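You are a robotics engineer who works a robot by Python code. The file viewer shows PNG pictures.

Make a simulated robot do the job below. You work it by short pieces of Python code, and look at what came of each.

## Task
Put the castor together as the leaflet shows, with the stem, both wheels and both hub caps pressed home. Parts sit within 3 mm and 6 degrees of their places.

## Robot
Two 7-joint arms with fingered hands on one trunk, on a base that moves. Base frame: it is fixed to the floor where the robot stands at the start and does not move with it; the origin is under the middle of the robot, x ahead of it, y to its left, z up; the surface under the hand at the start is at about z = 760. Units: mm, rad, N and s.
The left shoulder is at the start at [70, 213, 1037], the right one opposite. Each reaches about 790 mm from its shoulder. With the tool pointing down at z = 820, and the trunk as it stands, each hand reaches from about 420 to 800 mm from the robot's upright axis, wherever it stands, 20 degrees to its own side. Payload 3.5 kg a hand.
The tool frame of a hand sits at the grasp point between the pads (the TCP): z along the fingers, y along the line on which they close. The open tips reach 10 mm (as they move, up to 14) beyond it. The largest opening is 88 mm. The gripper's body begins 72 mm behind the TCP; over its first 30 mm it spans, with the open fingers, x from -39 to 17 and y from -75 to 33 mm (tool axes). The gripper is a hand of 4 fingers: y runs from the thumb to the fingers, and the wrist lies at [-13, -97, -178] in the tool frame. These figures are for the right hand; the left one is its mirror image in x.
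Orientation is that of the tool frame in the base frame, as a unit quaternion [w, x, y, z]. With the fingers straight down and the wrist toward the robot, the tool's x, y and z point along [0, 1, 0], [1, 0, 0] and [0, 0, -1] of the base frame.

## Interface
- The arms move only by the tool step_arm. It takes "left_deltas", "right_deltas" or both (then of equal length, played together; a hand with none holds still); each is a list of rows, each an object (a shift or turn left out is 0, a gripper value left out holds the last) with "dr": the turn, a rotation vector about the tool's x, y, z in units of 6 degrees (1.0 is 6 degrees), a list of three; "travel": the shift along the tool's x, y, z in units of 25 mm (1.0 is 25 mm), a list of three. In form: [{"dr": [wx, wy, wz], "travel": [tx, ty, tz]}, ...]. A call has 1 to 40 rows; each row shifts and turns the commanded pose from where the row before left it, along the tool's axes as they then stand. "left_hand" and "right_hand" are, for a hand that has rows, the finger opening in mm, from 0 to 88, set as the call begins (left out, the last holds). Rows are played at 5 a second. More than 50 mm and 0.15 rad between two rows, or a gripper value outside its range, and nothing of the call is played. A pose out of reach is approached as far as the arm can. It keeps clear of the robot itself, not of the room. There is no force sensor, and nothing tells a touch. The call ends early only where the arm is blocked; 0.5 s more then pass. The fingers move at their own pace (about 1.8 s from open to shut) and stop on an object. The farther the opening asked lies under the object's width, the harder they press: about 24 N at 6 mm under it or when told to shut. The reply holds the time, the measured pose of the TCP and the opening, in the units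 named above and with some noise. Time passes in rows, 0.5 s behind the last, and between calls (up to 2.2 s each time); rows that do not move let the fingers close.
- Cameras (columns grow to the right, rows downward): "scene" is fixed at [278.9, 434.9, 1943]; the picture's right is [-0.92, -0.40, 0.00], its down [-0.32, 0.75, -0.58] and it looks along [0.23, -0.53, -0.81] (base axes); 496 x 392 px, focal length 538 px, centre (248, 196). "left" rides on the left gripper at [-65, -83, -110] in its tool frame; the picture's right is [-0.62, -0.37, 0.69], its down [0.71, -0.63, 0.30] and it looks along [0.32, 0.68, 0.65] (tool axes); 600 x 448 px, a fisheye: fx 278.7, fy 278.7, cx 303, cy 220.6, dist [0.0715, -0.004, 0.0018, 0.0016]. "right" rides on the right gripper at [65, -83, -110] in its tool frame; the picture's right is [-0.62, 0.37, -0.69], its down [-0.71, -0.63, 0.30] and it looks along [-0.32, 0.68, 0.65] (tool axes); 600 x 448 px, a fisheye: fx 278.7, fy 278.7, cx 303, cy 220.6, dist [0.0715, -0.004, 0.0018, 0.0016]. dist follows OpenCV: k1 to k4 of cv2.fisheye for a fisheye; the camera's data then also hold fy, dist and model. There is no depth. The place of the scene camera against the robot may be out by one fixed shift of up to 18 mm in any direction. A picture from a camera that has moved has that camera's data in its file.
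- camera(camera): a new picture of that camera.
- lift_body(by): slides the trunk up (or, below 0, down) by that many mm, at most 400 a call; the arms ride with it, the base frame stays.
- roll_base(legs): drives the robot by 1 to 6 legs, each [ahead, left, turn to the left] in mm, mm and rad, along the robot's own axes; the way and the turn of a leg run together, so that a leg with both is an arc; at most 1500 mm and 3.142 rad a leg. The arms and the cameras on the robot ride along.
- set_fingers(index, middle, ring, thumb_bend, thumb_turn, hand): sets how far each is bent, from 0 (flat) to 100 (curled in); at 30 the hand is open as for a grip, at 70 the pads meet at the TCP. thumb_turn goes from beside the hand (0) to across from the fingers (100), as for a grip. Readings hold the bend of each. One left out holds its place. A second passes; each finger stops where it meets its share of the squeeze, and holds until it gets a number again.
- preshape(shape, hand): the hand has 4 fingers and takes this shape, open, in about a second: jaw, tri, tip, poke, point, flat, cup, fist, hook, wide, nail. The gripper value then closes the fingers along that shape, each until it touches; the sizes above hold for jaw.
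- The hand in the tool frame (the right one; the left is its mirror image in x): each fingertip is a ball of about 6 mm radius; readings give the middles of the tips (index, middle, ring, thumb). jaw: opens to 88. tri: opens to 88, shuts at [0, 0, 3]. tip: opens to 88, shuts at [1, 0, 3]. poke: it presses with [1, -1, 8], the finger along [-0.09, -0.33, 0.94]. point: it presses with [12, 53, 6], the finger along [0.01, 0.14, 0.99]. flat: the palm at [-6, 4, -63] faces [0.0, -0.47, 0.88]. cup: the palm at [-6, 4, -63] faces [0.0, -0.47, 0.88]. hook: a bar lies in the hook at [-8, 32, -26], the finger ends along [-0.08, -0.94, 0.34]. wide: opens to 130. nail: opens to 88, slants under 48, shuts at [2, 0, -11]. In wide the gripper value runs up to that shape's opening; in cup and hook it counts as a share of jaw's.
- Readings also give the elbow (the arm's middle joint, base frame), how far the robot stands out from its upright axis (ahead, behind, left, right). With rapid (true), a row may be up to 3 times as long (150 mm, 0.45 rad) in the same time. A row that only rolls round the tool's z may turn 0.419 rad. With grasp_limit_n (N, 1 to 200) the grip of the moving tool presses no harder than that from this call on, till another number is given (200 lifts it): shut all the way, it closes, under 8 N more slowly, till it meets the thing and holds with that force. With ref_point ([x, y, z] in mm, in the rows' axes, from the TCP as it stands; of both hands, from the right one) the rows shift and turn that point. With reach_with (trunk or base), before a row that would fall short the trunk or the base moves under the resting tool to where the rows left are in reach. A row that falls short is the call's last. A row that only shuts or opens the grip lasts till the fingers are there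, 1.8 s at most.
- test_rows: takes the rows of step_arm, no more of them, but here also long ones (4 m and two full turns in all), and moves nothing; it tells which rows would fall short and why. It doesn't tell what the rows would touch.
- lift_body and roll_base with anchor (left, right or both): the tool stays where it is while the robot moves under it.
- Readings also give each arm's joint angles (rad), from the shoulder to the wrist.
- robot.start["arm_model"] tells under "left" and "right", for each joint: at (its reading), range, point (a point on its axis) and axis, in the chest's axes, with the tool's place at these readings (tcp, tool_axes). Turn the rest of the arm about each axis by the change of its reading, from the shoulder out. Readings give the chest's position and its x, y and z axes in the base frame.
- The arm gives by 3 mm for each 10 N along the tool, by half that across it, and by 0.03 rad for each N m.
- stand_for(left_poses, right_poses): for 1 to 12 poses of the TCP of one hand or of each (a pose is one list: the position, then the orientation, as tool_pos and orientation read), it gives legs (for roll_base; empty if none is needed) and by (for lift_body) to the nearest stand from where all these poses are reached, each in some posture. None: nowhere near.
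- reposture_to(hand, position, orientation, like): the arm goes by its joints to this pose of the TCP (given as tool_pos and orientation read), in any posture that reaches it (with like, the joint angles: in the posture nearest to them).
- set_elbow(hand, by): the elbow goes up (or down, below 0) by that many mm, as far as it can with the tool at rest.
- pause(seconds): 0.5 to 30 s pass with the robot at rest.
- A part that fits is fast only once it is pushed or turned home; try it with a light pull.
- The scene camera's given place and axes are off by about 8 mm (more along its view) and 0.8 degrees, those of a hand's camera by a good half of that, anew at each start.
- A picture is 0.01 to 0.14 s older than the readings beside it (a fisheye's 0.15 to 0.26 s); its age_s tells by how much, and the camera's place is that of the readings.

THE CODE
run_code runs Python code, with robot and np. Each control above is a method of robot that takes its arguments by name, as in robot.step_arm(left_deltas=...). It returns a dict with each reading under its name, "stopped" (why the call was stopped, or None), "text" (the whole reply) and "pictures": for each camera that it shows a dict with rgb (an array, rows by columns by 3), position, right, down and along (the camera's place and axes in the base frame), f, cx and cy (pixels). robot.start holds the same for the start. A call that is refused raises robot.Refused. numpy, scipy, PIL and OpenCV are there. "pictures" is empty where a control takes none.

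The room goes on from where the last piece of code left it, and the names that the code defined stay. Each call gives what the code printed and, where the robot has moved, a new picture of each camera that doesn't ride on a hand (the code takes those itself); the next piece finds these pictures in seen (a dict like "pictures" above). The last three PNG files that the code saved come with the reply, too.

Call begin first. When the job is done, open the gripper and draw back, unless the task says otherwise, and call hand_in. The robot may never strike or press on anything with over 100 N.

Request:
begin()

```text
The code runs in /workdir/runs/start0.
clock: 0.0
left_tool_pos: [556.4, -35.6, 1081.7]
left_orientation: [-0.001, 0.707, 0.707, 0.0]
left_gripper_width: 87.7
left_shape: jaw
left_bend: [30.0, 30.0, 30.0, 30.0, 97.0]
left_fingertips: [[-5.2, 49.1, 2.1], [8.4, 49.6, 2.5], [22.8, 50.6, 0.3], [-0.2, -50.0, 0.5]]
left_joint angles: [2.646, -0.222, 0.745, 1.187, 0.808, -0.707, -0.058]
left_elbow: [222.8, 129.9, 1273.5]
right_tool_pos: [392.4, -413.9, 1044.5]
right_orientation: [-0.001, 0.707, 0.707, 0.0]
right_gripper_width: 87.4
right_shape: jaw
right_bend: [30.0, 30.0, 30.0, 30.0, 97.0]
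right_fingertips: [[5.1, 48.9, 1.0], [-9.6, 50.3, 3.2], [-22.9, 49.7, 0.2], [0.4, -49.7, 0.9]]
right_joint angles: [2.964, -0.051, -1.065, 1.991, -0.855, -0.508, -0.363]
right_elbow: [136.5, -223.4, 1328.9]
trunk travel left (down, up): [-600.0, 240.0]
robot x, y, heading: [-0.8, 4.6, 0.001]
stands out: [621.0, 265.0, 275.0, 474.0]
chest position: [2.1, -1.3, 1036.3]
chest axes: [[1.0, 0.0, -0.0024], [0.0, 1.0, 0.0014], [0.0024, -0.0014, 1.0]]
at 0 s; pictures: scene
```

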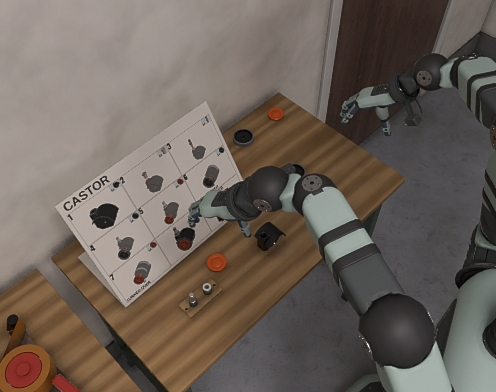

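```python
from PIL import Image
import cv2, json
print(robot.start.keys())
print(robot.start['arm_model'])
def save(p,name,scale=2,crop=None):
    im=Image.fromarray(p['rgb'] if isinstance(p,dict) else p)
    if crop: im=im.crop(crop)
    im=im.resize((int(im.width*scale),int(im.height*scale)),Image.LANCZOS); im.save(name)
s=robot.start['pictures']['scene']
print({k:v for k,v in s.items() if k!='rgb'})
save(s,'s.png',4,(40,80,340,340))
l=robot.camera(camera='left'); print(l['text'])
L=l['pictures']['left']; print({k:v for k,v in L.items() if k!='rgb'})
save(L,'l.png')
R=robot.camera(camera='right')['pictures']['right']; save(R,'r.png')
```

```text
dict_keys(['stopped', 'text', 'clock', 'left_tool_pos', 'left_orientation', 'left_gripper_width', 'left_shape', 'left_bend', 'left_fingertips', 'left_joint angles', 'left_elbow', 'right_tool_pos', 'right_orientation', 'right_gripper_width', 'right_shape', 'right_bend', 'right_fingertips', 'right_joint angles', 'right_elbow', 'trunk travel left (down, up)', 'robot x, y, heading', 'stands out', 'chest position', 'chest axes', 'pictures', 'arm_model'])
{'left': {'at': [2.64644, -0.22166, 0.74508, 1.18752, 0.80809, -0.70651, -0.05725], 'range': [[-1.15192, 2.96706], [-0.40143, 2.56563], [-2.56563, 2.56563], [0.03491, 2.51327], [-1.46608, 1.46608], [-2.00713, 2.00713], [-3.00197, 3.00197]], 'point': [[67.5, 146.8, 0.1], [67.5, 214.3, 0.0], [108.3, 194.9, 76.2], [220.3, 130.6, 239.9], [383.3, -22.3, 241.1], [453.9, -19.6, 225.7], [487.1, -19.6, 181.9]], 'axis': [[0.0, -1.0, 0.0014], [-0.8811, 0.0006, 0.473], [-0.4614, 0.2187, -0.8598], [0.6739, 0.7168, -0.1793], [0.2122, 0.0447, 0.9762], [0.0461, -0.9983, 0.0357], [-0.6047, 0.0005, 0.7965]], 'slides': [False, False, False, False, False, False, False], 'tcp': [551.4, -32.3, 48.2], 'tool_axes':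 [[-0.0006, 1.0, -0.0011], [1.0, 0.0006, 0.0036], [0.0036, -0.0011, -1.0]]}, 'right': {'at': [2.96427, -0.05131, -1.06517, 1.99107, -0.85451, -0.50772, -0.3625], 'range': [[-1.15192, 2.96706], [-0.40143, 2.56563], [-2.56563, 2.56563], [0.03491, 2.51327], [-1.46608, 1.46608], [-2.00713, 2.00713], [-3.00197, 3.00197]], 'point': [[67.5, -144.0, 0.5], [67.5, -211.5, 0.6], [82.9, -206.8, 87.7], [132.8, -221.2, 289.7], [225.5, -411.7, 218.4], [289.9, -424.2, 188.0], [323.1, -424.2, 144.2]], 'axis': [[0.0, -1.0, 0.0014], [0.9847, -0.0002, -0.1741], [0.1738, 0.0527, 0.9834], [0.8572, 0.4835, -0.1774], [-0.3565, 0.3083, -0.8819], [-0.2824, -0.9354, -0.2129], [0.6049, -0.0014, -0.7963]], 'slides': [False, False, False, False, False, False, False], 'tcp': [387.4, -411.9, 10.5], 'tool_axes': [[0.0001, 1.0, -0.0017], [1.0, -0.0001, 0.0038], [0.0038, -0.0017, -1.0]]}}
{'position': array([ 278.9,  434.9, 1943. ]), 'right': array([-0.9169, -0.399 ,  0.    ]), 'down': array([-0.3248,  0.7463, -0.581 ]), 'along': array([ 0.2318, -0.5328, -0.8139]), 'f': 538.5, 'cx': 248.0, 'cy': 196.0, 'age_s': 0.099}
taken
{'position': array([ 473. , -102. , 1192.5]), 'right': array([-0.3693, -0.619 , -0.6932]), 'down': array([-0.6318,  0.7142, -0.3013]), 'along': array([ 0.6816,  0.3267, -0.6547]), 'f': 278.7, 'cx': 303.0, 'cy': 220.6, 'fy': 278.7, 'dist': array([ 0.0715, -0.004 ,  0.0018,  0.0016]), 'model': 'fisheye', 'age_s': 0.205}
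at 0 s; pictures: s.png, l.png, r.png
```

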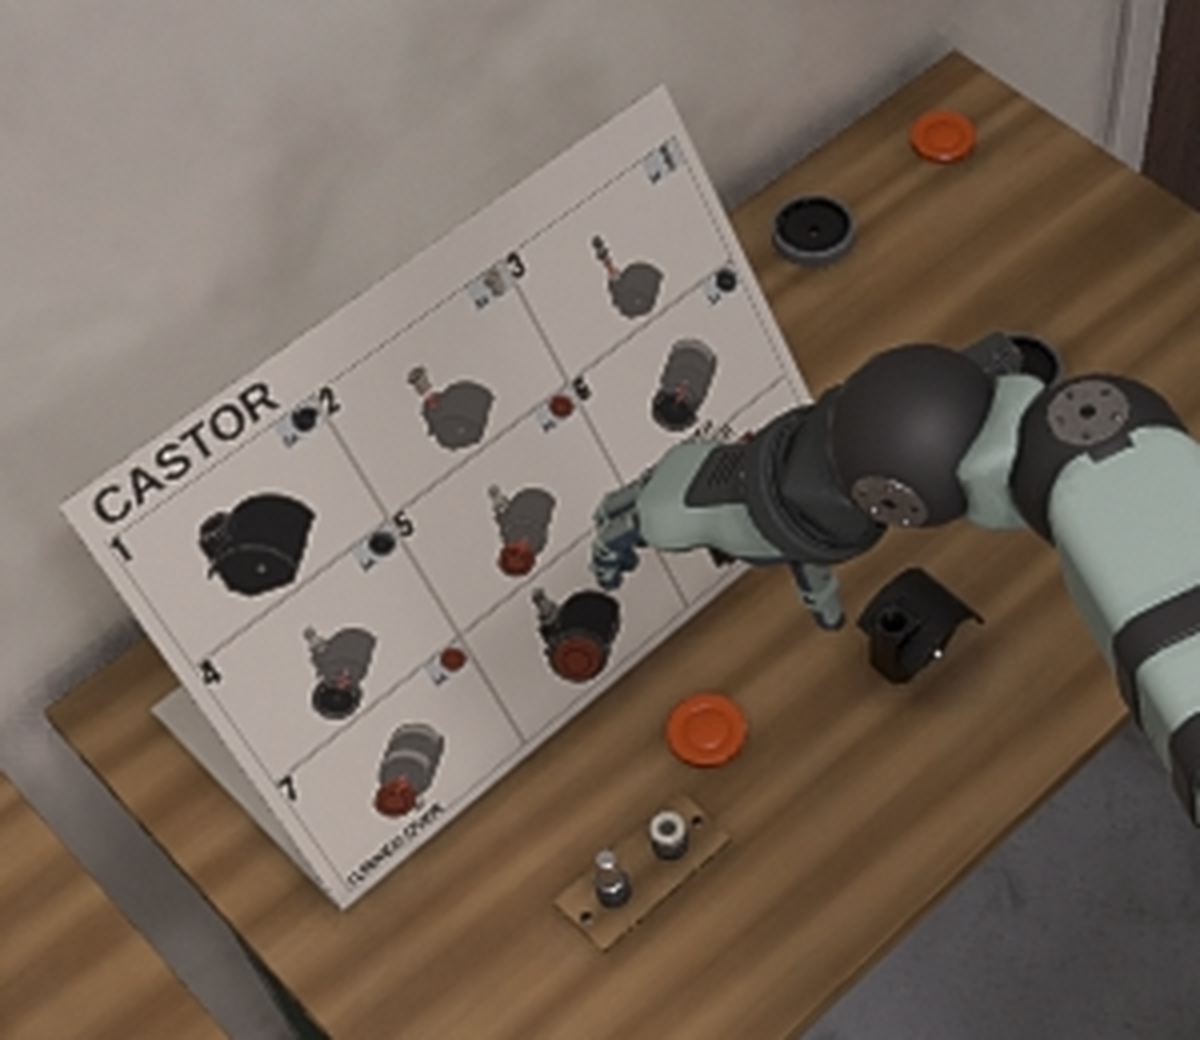

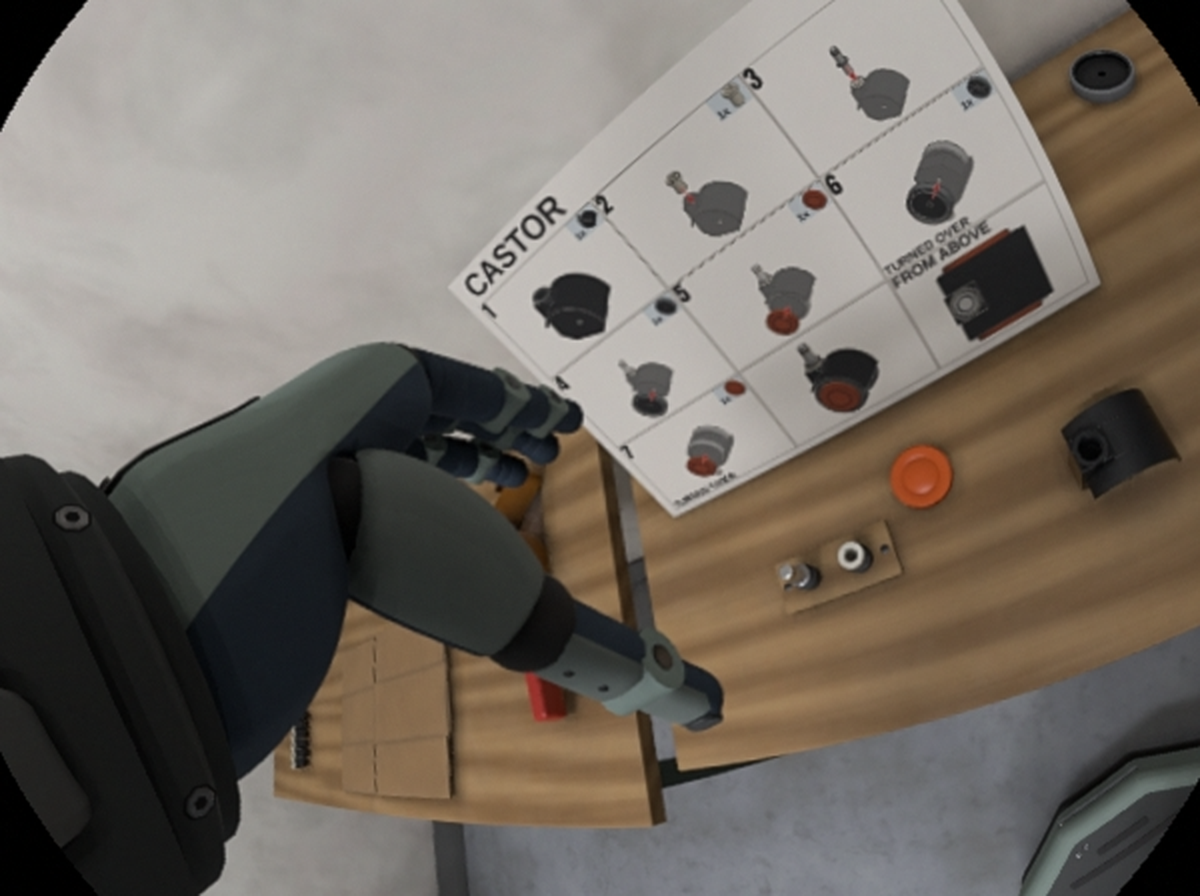

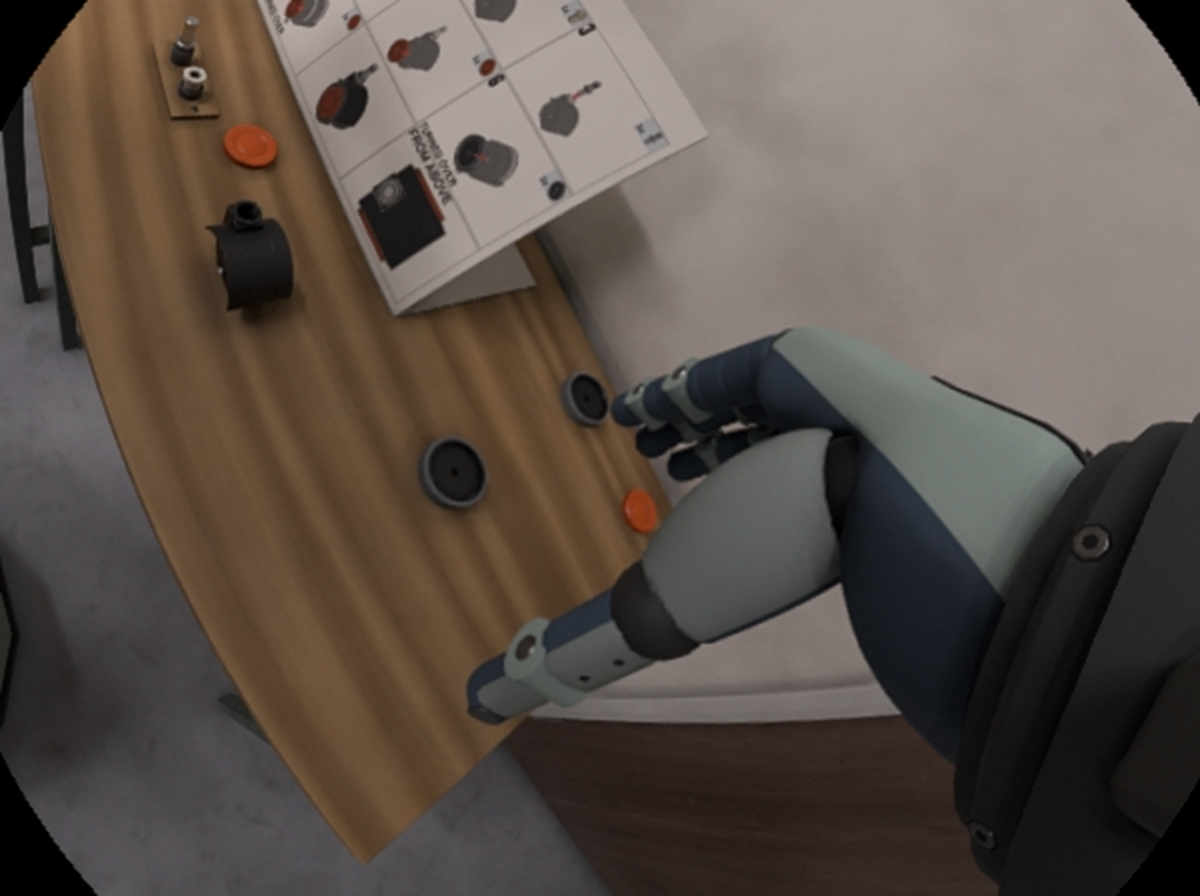

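```python
from scipy.spatial.transform import Rotation as Rot
from scipy.optimize import least_squares
from PIL import ImageDraw
np.set_printoptions(precision=3,suppress=True,linewidth=160)
def unit(v): v=np.array(v,float); return v/np.linalg.norm(v)
def q2R(q): return Rot.from_quat([q[1],q[2],q[3],q[0]]).as_matrix()
def R2q(R): q=Rot.from_matrix(R).as_quat(); return [float(q[3]),float(q[0]),float(q[1]),float(q[2])]
def camR(p):
    M=np.array([p['right'],p['down'],p['along']]).T
    u,s,vt=np.linalg.svd(M); return u@vt
def proj(p,X):
    X=np.asarray(X,float); c=(X-p['position'])@camR(p)
    if 'dist' in p:
        r=np.hypot(c[...,0],c[...,1]); th=np.arctan2(r,c[...,2]); k=p['dist']
        td=th*(1+k[0]*th**2+k[1]*th**4+k[2]*th**6+k[3]*th**8)
        s=td/np.maximum(r,1e-9)
        return np.stack([p['cx']+p['f']*s*c[...,0],p['cy']+p['fy']*s*c[...,1]],-1)
    return np.stack([p['cx']+p['f']*c[...,0]/c[...,2],p['cy']+p['f']*c[...,1]/c[...,2]],-1)
def ray(p,uv):
    uv=np.asarray(uv,float); x=(uv[...,0]-p['cx'])/p['f']; y=(uv[...,1]-p['cy'])/p.get('fy',p['f'])
    if 'dist' in p:
        td=np.hypot(x,y); th=td.copy(); k=p['dist']
        for i in range(12):
            th=th-(th*(1+k[0]*th**2+k[1]*th**4+k[2]*th**6+k[3]*th**8)-td)/(1+3*k[0]*th**2+5*k[1]*th**4+7*k[2]*th**6+9*k[3]*th**8)
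        s=np.sin(th)/np.maximum(td,1e-9); c=np.stack([x*s,y*s,np.cos(th)],-1)
    else:
        c=np.stack([x,y,np.ones_like(x)],-1); c=c/np.linalg.norm(c,axis=-1,keepdims=True)
    return c@camR(p).T
def onz(p,uv,z):
    d=ray(p,uv); t=(z-p['position'][2])/d[...,2]; return p['position']+d*t[...,None]
def tri(obs):
    A=np.zeros((3,3));b=np.zeros(3)
    for p,uv in obs:
        d=ray(p,uv); M=np.eye(3)-np.outer(d,d); A+=M; b+=M@p['position']
    X=np.linalg.solve(A,b)
    return X,[float(np.round(np.linalg.norm(np.cross(X-p['position'],ray(p,uv))),2)) for p,uv in obs]
def virt(p,target,span,size=800,up=(0,0,1)):
    # pinhole view from the same place looking at target; span = mm across at the target
    target=np.array(target,float); a=unit(target-p['position']); r=unit(np.cross(a,up)); d=np.cross(a,r)
    f=size*np.linalg.norm(target-p['position'])/span
    v={'position':p['position'],'right':r,'down':d,'along':a,'f':f,'cx':size/2,'cy':size/2}
    uu,vv=np.meshgrid(np.arange(size),np.arange(size))
    m=proj(p,p['position']+100*ray(v,np.stack([uu,vv],-1))).astype(np.float32)
    v['rgb']=cv2.remap(np.ascontiguousarray(p['rgb']),m[...,0],m[...,1],cv2.INTER_CUBIC)
    return v
def gam(rgb,g=0.6): return (255*(rgb/255.)**g).astype(np.uint8)
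names={'body':((1115,440),(255,260),(910/4+40,620/4+80)),'capA':((921,476),(250,146),(706/4+40,730/4+80)),'bush':((851,554),(194,76),(667/4+40,827/4+80)),'stemtop':((790,572),(192,22),(605/4+40,860/4+80))}
for k,(a,b,c) in names.items():
    print(k,tri([(L,np.array(a)/2),(R,np.array(b)/2),(s,c)]))
print('wheel far',tri([(L,np.array((1102,72))/2),(R,np.array((587,398))/2),(s,(814/4+40,226/4+80))]))
print('wheel near',onz(R,(227,235),770))
print('capB',tri([(R,np.array((640,510))/2),(s,(943/4+40,135/4+80))]))
for nm,a,b in [('BL',(675,516),(343,908)),('TL',(449,288),(62,508))]:
    print(nm,tri([(L,np.array(a)/2),(s,(b[0]/4+40,b[1]/4+80))]))
print('BR',tri([(L,np.array((1099,284))/2),(R,np.array((396,315))/2)]))
print('TR',tri([(s,(663/4+40,86/4+80)),(R,np.array((708,135))/2)]))
for uv in [(403,179),(279,93),(52,258),(178,392)]: print(onz(s,uv,760))
```

```text
body (array([ 525.106, -215.143,  806.268]), [14.67, 2.15, 14.53])
capA (array([ 612.099, -110.439,  780.943]), [14.19, 4.26, 11.34])
bush (array([599.907, -35.81 , 798.969]), [13.47, 4.22, 10.63])
stemtop (array([615.736,   4.168, 820.146]), [10.63, 3.46, 8.83])
wheel far (array([ 709.246, -485.99 ,  797.616]), [18.27, 5.89, 15.93])
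wheel near [ 552.067 -433.511  770.   ]
capB (array([ 638.482, -589.873,  819.378]), [7.01, 7.01])
BL (array([745.988,  76.098, 792.39 ]), [7.32, 7.32])
TL (array([ 883.304,   25.534, 1039.114]), [1.03, 1.03])
BR (array([ 626.842, -308.185,  761.404]), [3.14, 3.14])
TR (array([ 734.326, -360.93 , 1035.884]), [7.62, 7.62])
[ 246.386 -563.159  760.   ]
[ 684.835 -740.888  760.   ]
[988.272  29.812 760.   ]
[547.483 193.465 760.   ]
at 0 s; pictures: none, as the robot has not moved
```

```python
v=virt(L,(750,-150,900),520,1300); save(v,'a.png',1)
v=virt(L,(560,-130,780),330,1000,up=(1,0,0)); save(gam(v['rgb'],0.7),'b.png',1)
v=virt(R,(525,-215,790),160,800); save(gam(v['rgb'],0.55),'c.png',1)
```

```text
at 0 s; pictures: a.png, b.png, c.png
```

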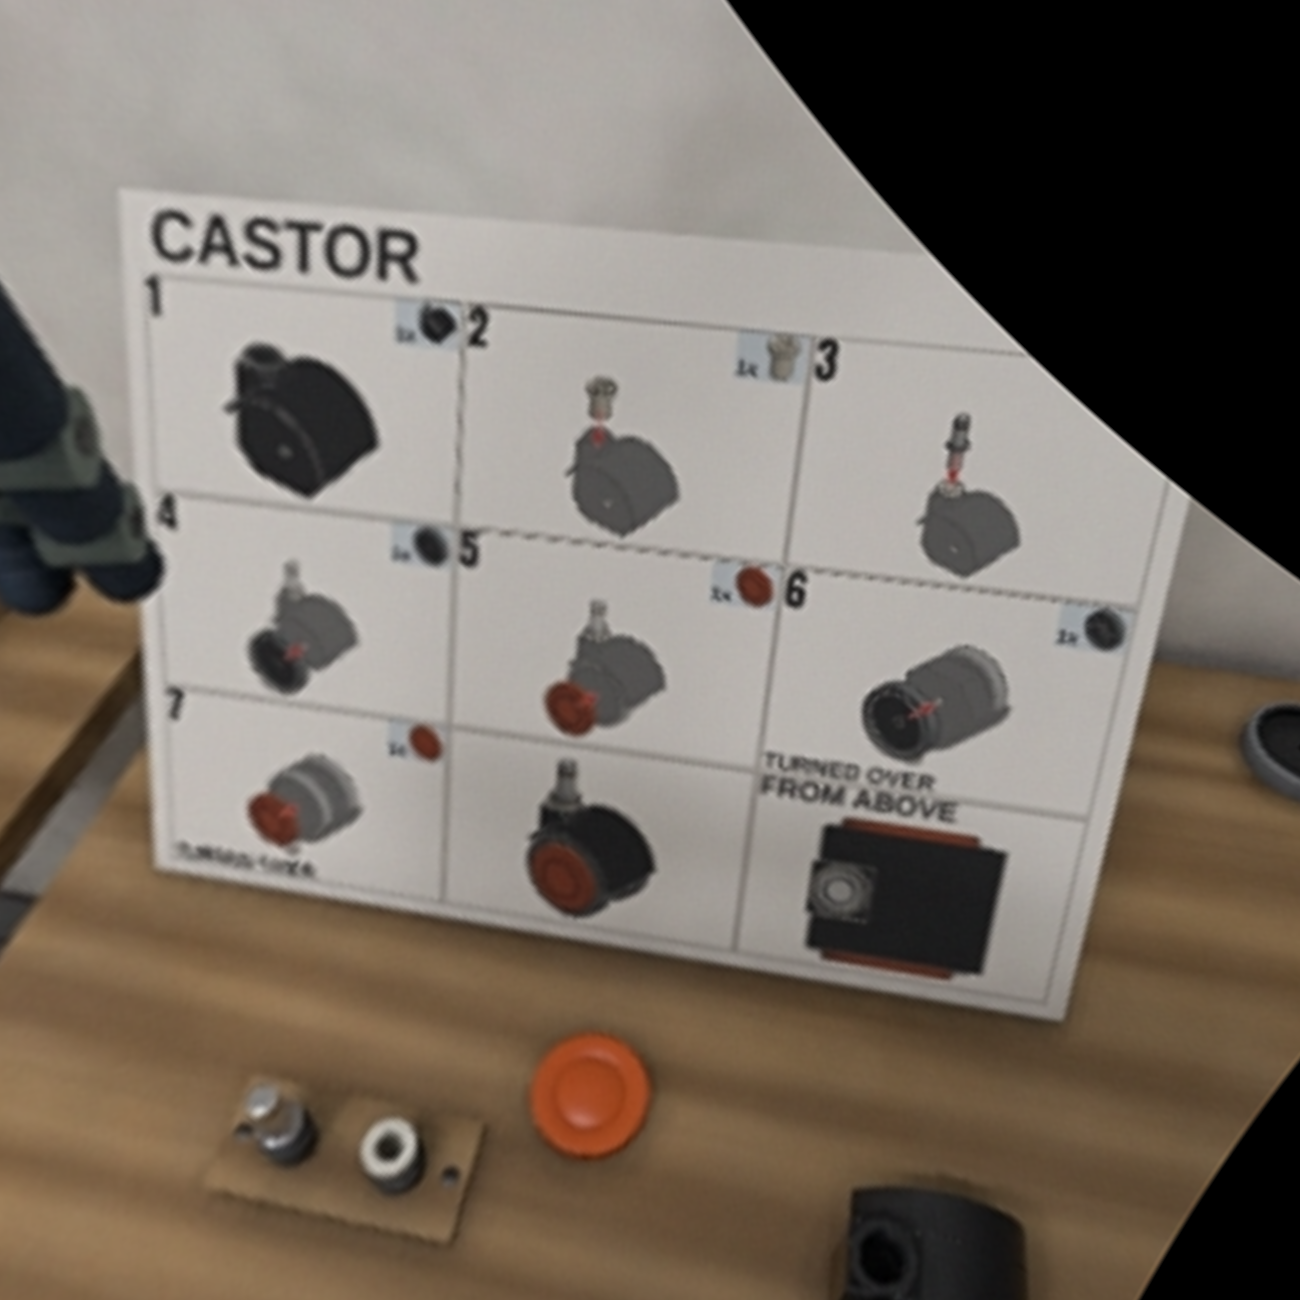

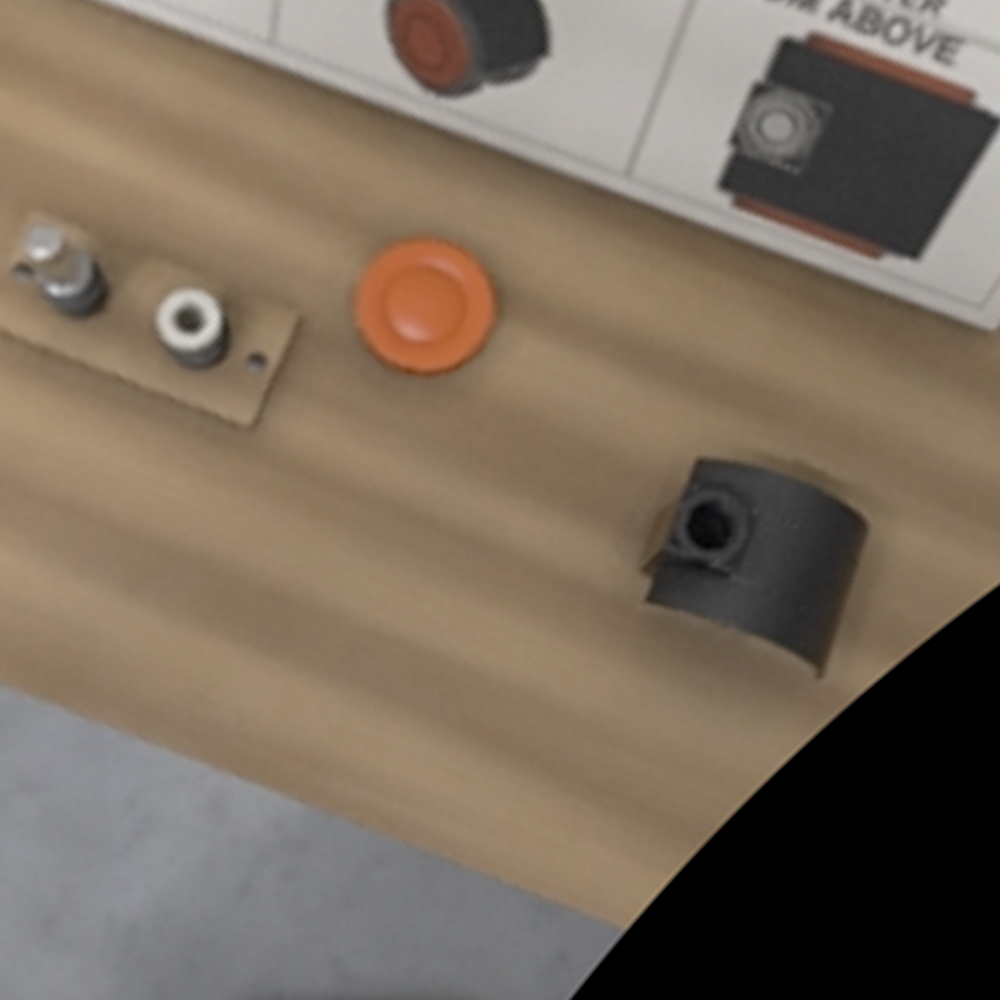

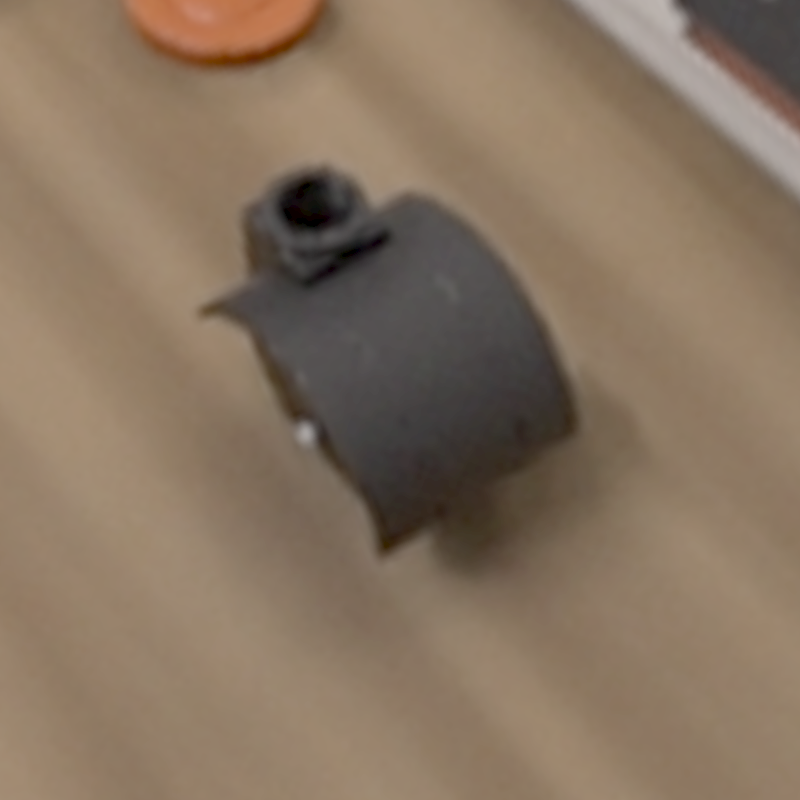

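```python
ST=dict(robot.start)
cmd={}
def meas(h): return np.array(ST[h+'_tool_pos'],float), q2R(ST[h+'_orientation'])
def sync(h): cmd[h]=meas(h)
sync('left'); sync('right')
def upd(r):
    for k,v in r.items():
        if k!='pictures': ST[k]=v
    return r
def Rz(d): return Rot.from_euler('z',d,degrees=True).as_matrix()
def Rx(d): return Rot.from_euler('x',d,degrees=True).as_matrix()
def Ry(d): return Rot.from_euler('y',d,degrees=True).as_matrix()
RD=np.array([[0,1,0],[1,0,0],[0,0,-1.]])
def mkrows(p0,R0,p1,R1,step=25,astep=6,n=None):
    rv=Rot.from_matrix(R0.T@R1).as_rotvec(); d=np.array(p1,float)-p0
    if n is None: n=max(1,int(np.ceil(np.linalg.norm(d)/step-1e-6)),int(np.ceil(np.degrees(np.linalg.norm(rv))/astep-1e-6)))
    rows=[];R=R0.copy(); dR=Rot.from_rotvec(rv/n).as_matrix()
    for i in range(n):
        rows.append({'dr':[float(x) for x in np.degrees(rv/n)/6],'travel':[float(x) for x in R.T@(d/n)/25]}); R=R@dR
    return rows
def err(h):
    p,R=meas(h); return p-cmd[h][0], np.degrees(Rot.from_matrix(R@cmd[h][1].T).as_rotvec())
def rep(h):
    e=err(h); print(h,'t',ST['clock'],'pos',meas(h)[0],'err',e[0].round(1),e[1].round(1),'w',ST[h+'_gripper_width'],'stop',ST['stopped'])
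def move(h,p=None,R=None,w=None,step=25,astep=6,n=None,quiet=False,**kw):
    p0,R0=cmd[h]; p=p0 if p is None else np.array(p,float); R=R0 if R is None else R
    rows=mkrows(p0,R0,p,R,step,astep,n)
    for i in range(0,len(rows),40):
        a={h+'_deltas':rows[i:i+40]}; a.update(kw)
        if w is not None: a[h+'_hand']=float(w)
        r=upd(robot.step_arm(**a))
        if r['stopped']:
            print('STOPPED',r['stopped']); sync(h); rep(h); return r
    cmd[h]=(p,R)
    if not quiet: rep(h)
    return r
def rel(h,d,**kw): return move(h,cmd[h][0]+np.array(d,float),**kw)
def test(h,p,R):
    rows=mkrows(*cmd[h],np.array(p,float),R,40,8)
    return robot.test_rows(**{h+'_deltas':rows[:40]})['text']
PICS=[]
def shot(h):
    r=robot.camera(camera=h); p=r['pictures'][h]; p['hand']=h
    if h!='scene': p['tool']=meas(h); p['cmd']=cmd[h]
    p['id']=len(PICS); PICS.append(p); return p
print(test('left',(620,-60,960),Rz(-30)@RD))
r=move('left',(620,-60,960),Rz(-30)@RD); print(r['text']); print(r['pictures'].keys())
p=shot('left'); save(p,'l.png')
v=virt(p,(750,-150,900),520,1300); save(v,'a.png',1)
```

```text
every row is in reach
left fingertips at the last pose, as now bent (base frame): [[659.0, -87.0, 959.0], [667.0, -76.0, 958.0], [674.0, -64.0, 961.0], [576.0, -34.0, 960.0]]
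left t 2.5 pos [620.5 -59.1 962.1] err [0.5 0.9 2.1] [-0.2  0.   0.2] w 87.7 stop None
clock: 2.5
left_tool_pos: [620.5, -59.1, 962.1]
left_orientation: [0.001, 0.865, 0.501, -0.001]
left_gripper_width: 87.7
left_shape: jaw
left_bend: [30.0, 30.0, 30.0, 30.0, 97.0]
left_fingertips: [[-5.2, 49.1, 2.1], [8.4, 49.6, 2.5], [22.8, 50.6, 0.3], [-0.2, -50.0, 0.5]]
left_joint angles: [2.3, -0.141, 0.665, 1.131, 0.389, -0.506, -0.41]
left_elbow: [299.5, 152.7, 1211.3]
right_tool_pos: [392.1, -413.7, 1044.9]
right_orientation: [-0.001, 0.707, 0.707, 0.0]
right_gripper_width: 87.4
right_shape: jaw
right_bend: [30.0, 30.0, 30.0, 30.0, 97.0]
right_fingertips: [[5.1, 48.9, 1.0], [-9.6, 50.3, 3.2], [-22.9, 49.7, 0.2], [0.4, -49.7, 0.9]]
right_joint angles: [2.965, -0.051, -1.066, 1.991, -0.855, -0.511, -0.361]
right_elbow: [136.5, -223.4, 1328.9]
left joints allow a turn about the tool's z of: [0.873, -0.349]
trunk travel left (down, up): [-600.0, 240.0]
robot x, y, heading: [-0.8, 4.6, 0.001]
stands out: [686.0, 265.0, 272.0, 474.0]
chest position: [2.4, -1.2, 1036.3]
chest axes: [[1.0, 0.0, -0.0027], [0.0, 1.0, 0.0012], [0.0027, -0.0012, 1.0]]
dict_keys([])
at 2 s; pictures: scene, l.png, a.png
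```

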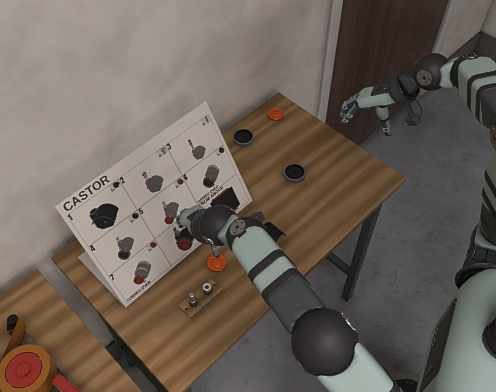

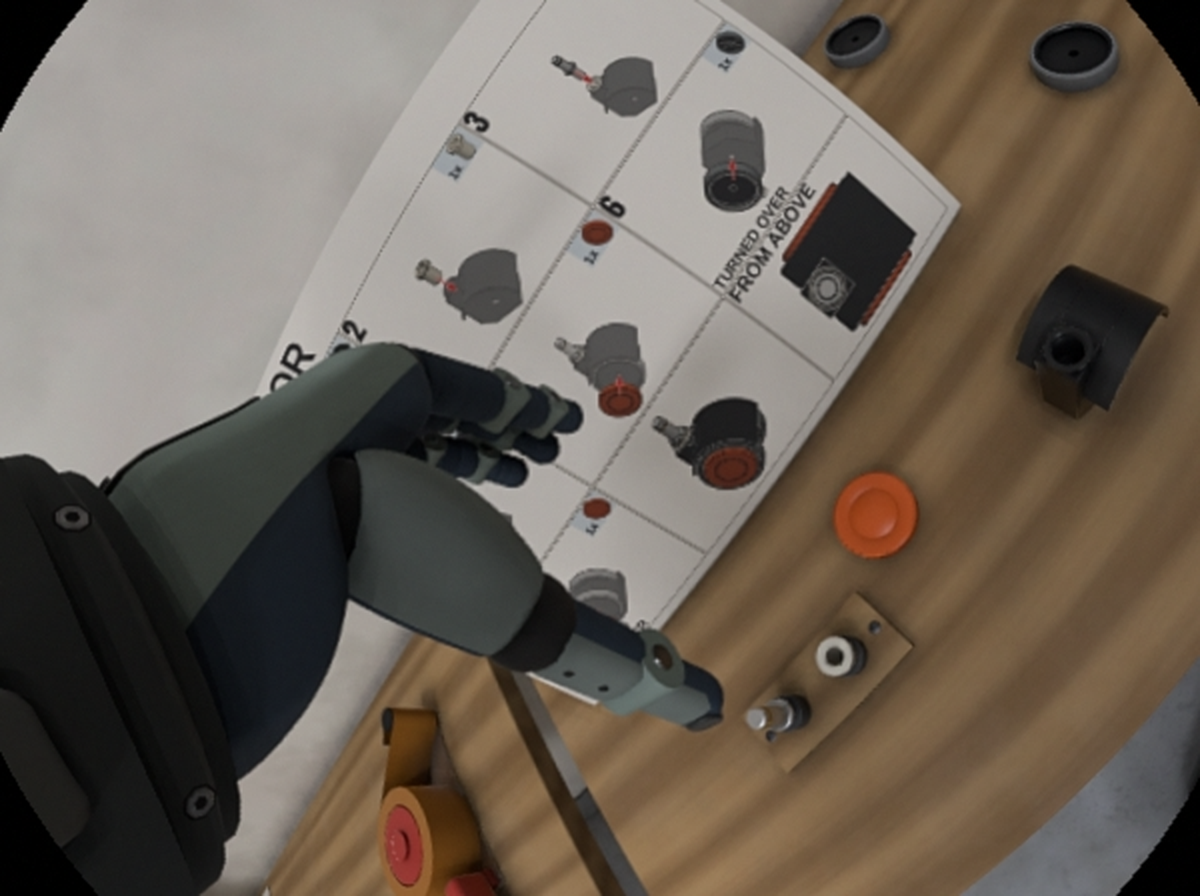

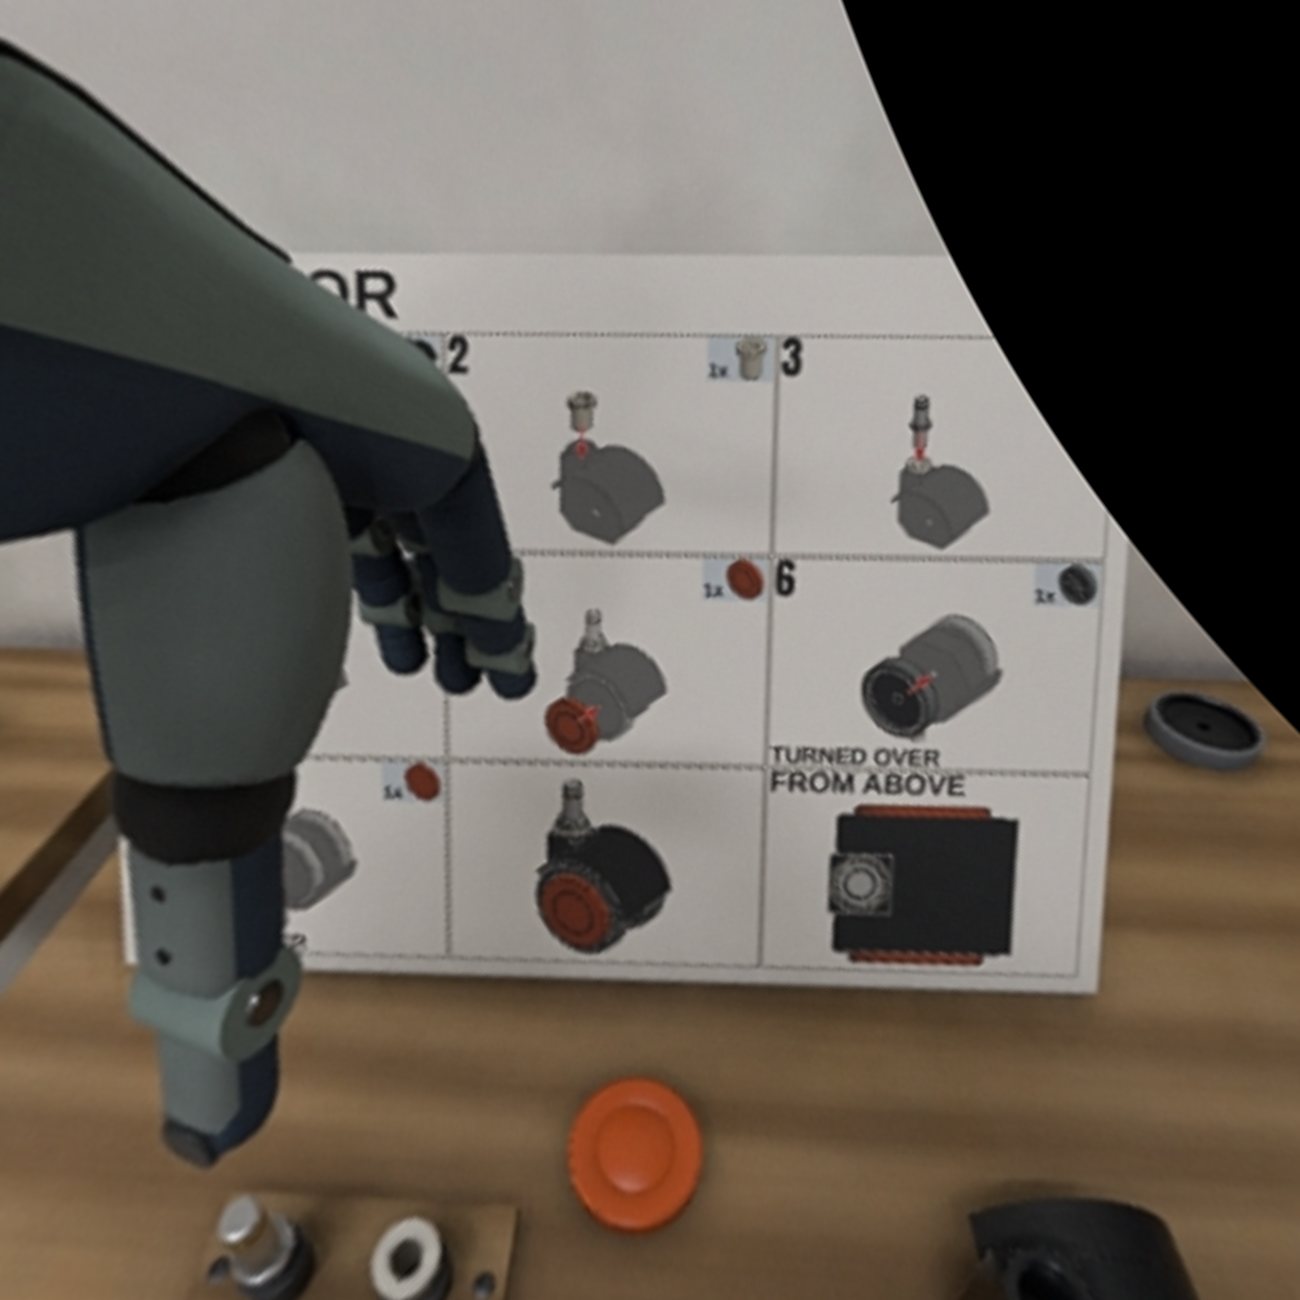

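```python
def sheet(ims,cols,name):
    ims=[i['rgb'] if isinstance(i,dict) else i for i in ims]
    while len(ims)%cols: ims.append(np.zeros_like(ims[0]))
    Image.fromarray(np.vstack([np.hstack(ims[i:i+cols]) for i in range(0,len(ims),cols)])).save(name)
ims=[]
for uv in [(607,470),(940,470),(605,680),(930,680),(605,865),(925,885)]:
    d=ray(v,uv); ims.append(gam(virt(p,v['position']+d*270,85,450)['rgb'],0.7))
sheet(ims,3,'a.png')
move('left',(520,-90,860),Rz(-45)@RD)
p=shot('left'); save(p,'l.png')
v=virt(p,(530,-215,790),130,900); save(gam(v['rgb'],0.5),'b.png',1)
```

```text
left t 4.1 pos [520.9 -88.5 859.8] err [ 0.9  1.5 -0.2] [ 0.3 -0.1  0.4] w 87.7 stop None
at 4 s; pictures: scene, a.png, l.png, b.png
```

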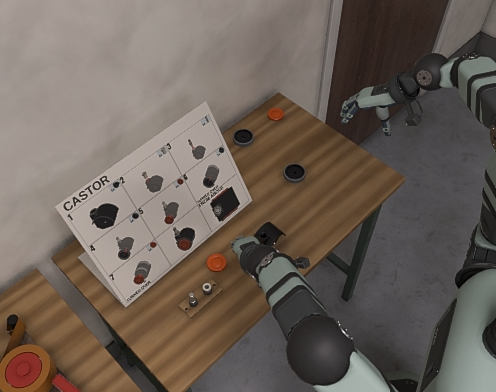

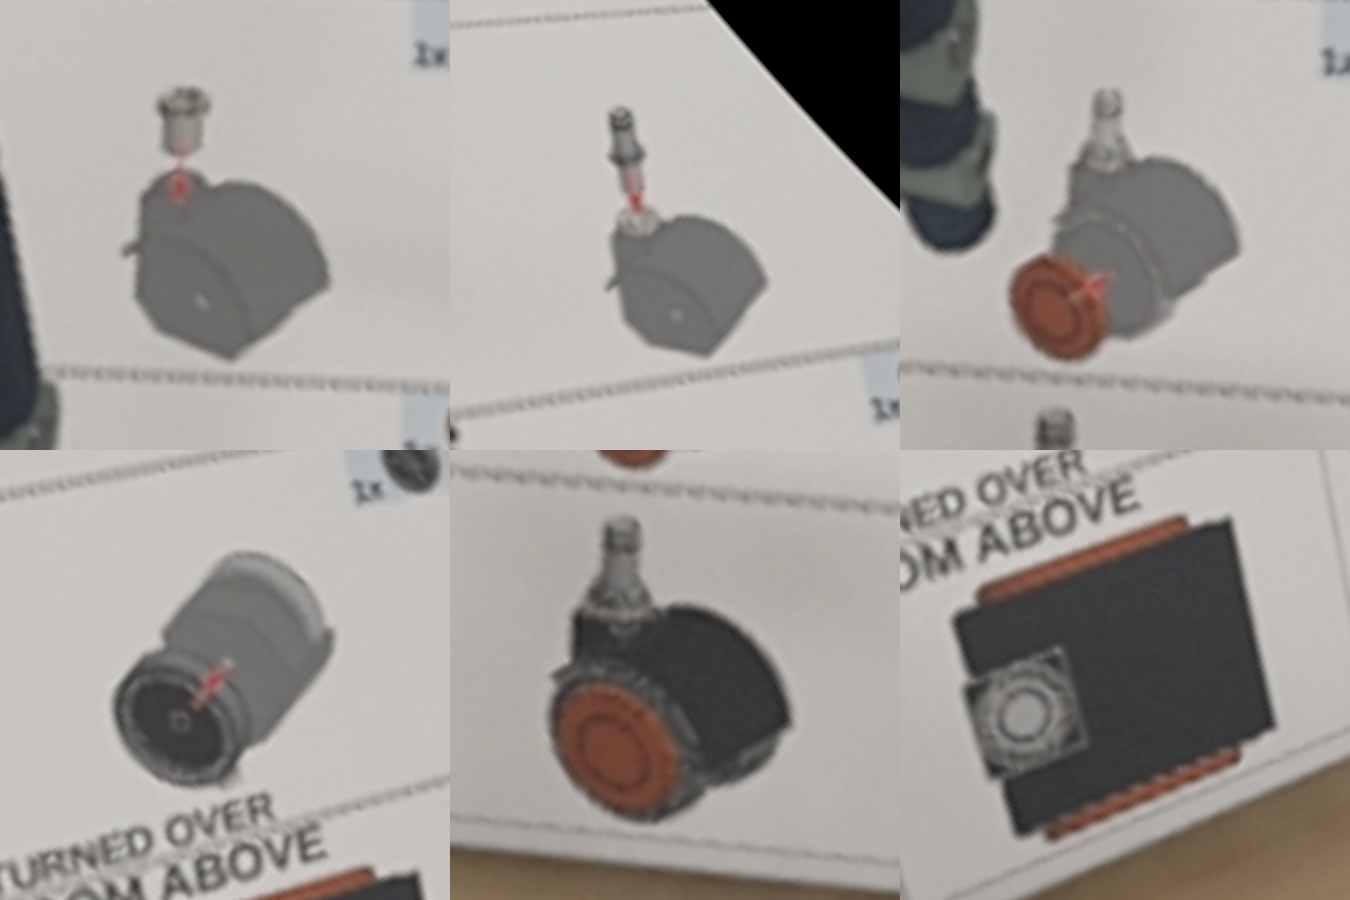

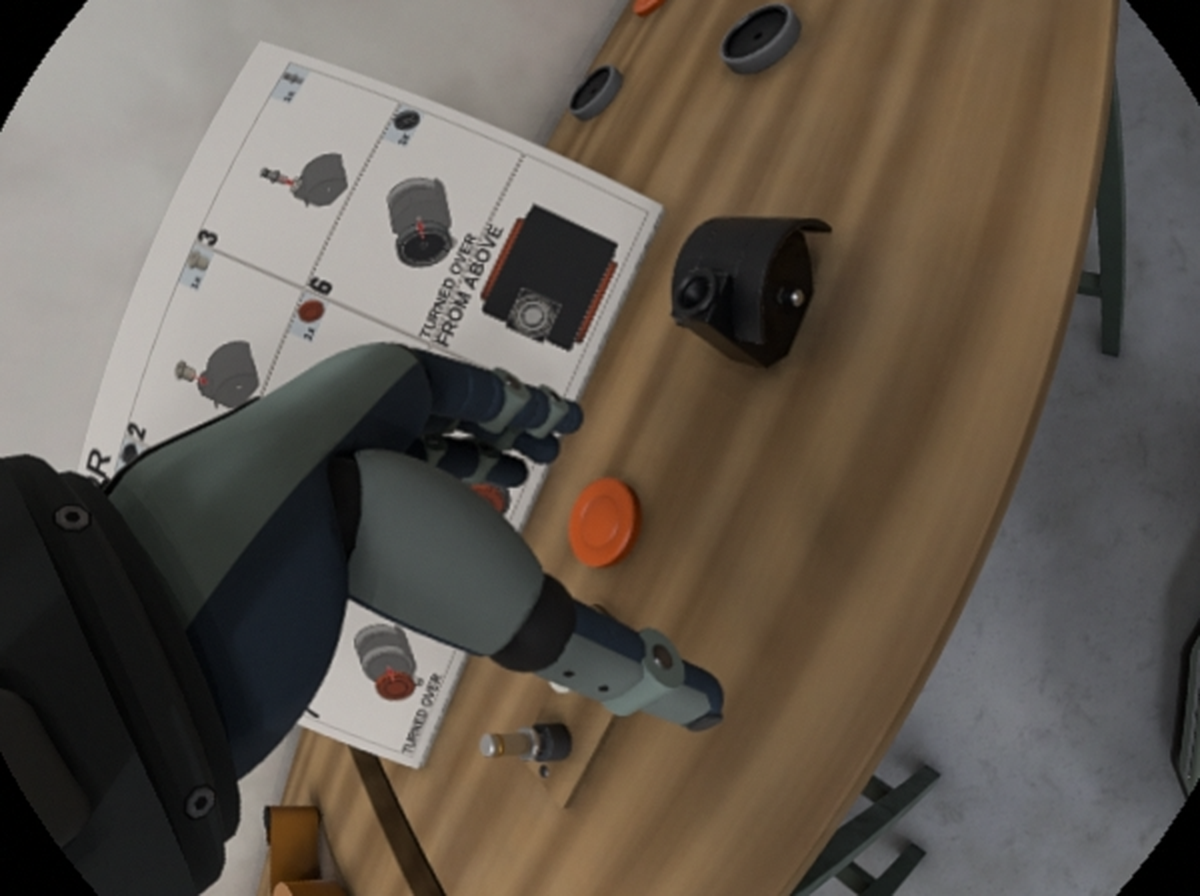

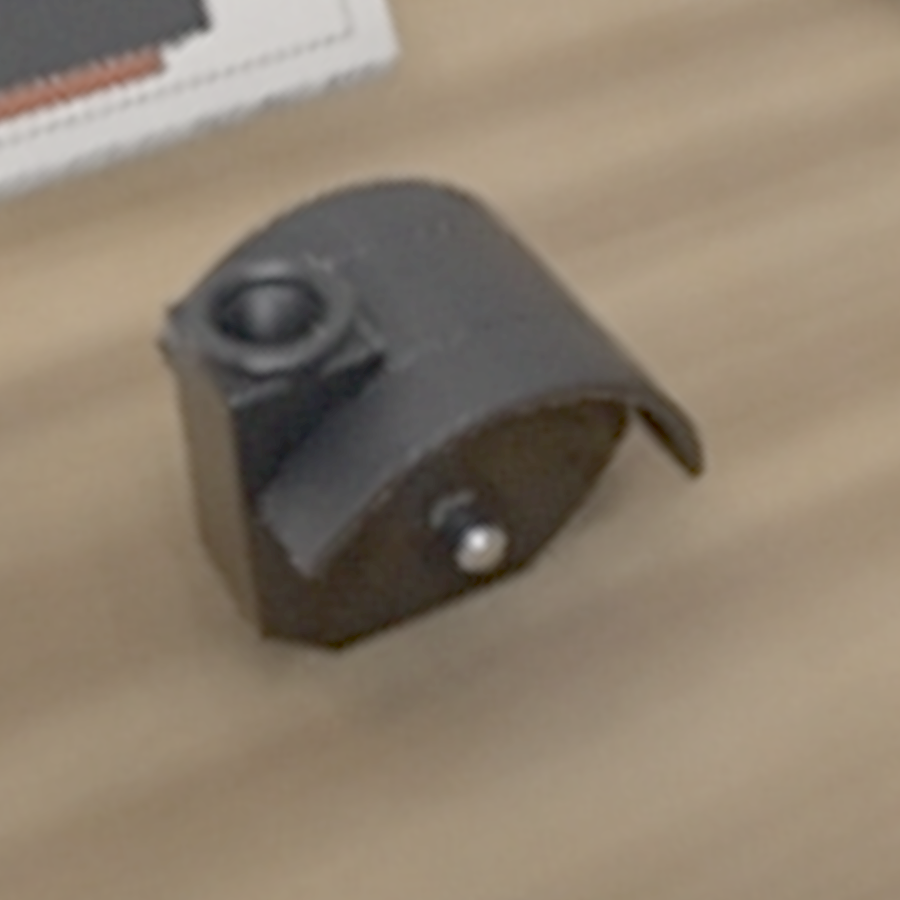

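```python
poses=[((500,-130,860),Rz(-20)@RD),
       ((480,-130,850),Rz(-20)@Ry(-25)@RD),
       ((500,-60,830),Rz(-20)@Ry(-45)@RD),
       ((530,30,850),Rz(-20)@Ry(-30)@RD),
       ((560,40,880),Rz(-50)@Ry(-10)@RD),
       ((600,-40,890),Rz(-65)@RD),
       ((590,-140,880),Rz(-40)@Rx(-15)@RD),
       ((550,-170,890),Rz(-10)@RD),
       ((540,-80,900),Rz(10)@Rx(15)@RD),
       ((560,0,900),Rz(-10)@RD)]
ims=[]
for P,Rr in poses:
    t=test('left',P,Rr)
    if not t.startswith('every'): print('skip',P,t[:300]); continue
    move('left',P,Rr); upd(robot.pause(seconds=0.5)); p=shot('left'); ims.append(p)
sheet(ims,3,'a.png')
```

```text
left t 5.4 pos [ 498.  -127.8  861.1] err [-2.   2.2  1.1] [ 0.1 -0.2 -0.1] w 87.7 stop None
left t 7.6 pos [ 479.1 -129.8  850.2] err [-0.9  0.2  0.2] [ 0.1  0.  -0.2] w 87.7 stop None
left t 10.0 pos [500.4 -58.1 831. ] err [0.4 1.9 1. ] [ 0.1  0.1 -0.2] w 87.8 stop None
left t 12.3 pos [529.4  31.6 849.6] err [-0.6  1.6 -0.4] [-0.1  0.1 -0.2] w 87.8 stop None
left t 14.4 pos [559.4  40.9 881.2] err [-0.6  0.9  1.2] [0.2 0.2 0. ] w 87.8 stop None
left t 16.3 pos [598.9 -38.7 890.4] err [-1.1  1.3  0.4] [0.3 0.1 0.3] w 87.8 stop None
left t 18.4 pos [ 589.4 -138.1  880. ] err [-0.6  1.9  0. ] [-0.1 -0.1 -0.1] w 87.8 stop None
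left t 22.2 pos [ 548.6 -169.   890.8] err [-1.4  1.   0.8] [ 0.1 -0.2  0.2] w 87.8 stop None
skip (540, -80, 900) left hand would fall short: row 1, 3, 4 (row 1: the arm would meet the robot's body; short by 20.0 mm and 0.087 rad; the last pose is in reach with the trunk moved by 50.0 mm; with reach_with the robot looks for a place from which the rows are in reach)
left fingertips at the last pose, as now bent 
left t 24.6 pos [558.2  -0.2 900.6] err [-1.8 -0.2  0.6] [0. 0. 0.] w 87.8 stop None
at 25 s; pictures: scene, a.png
```

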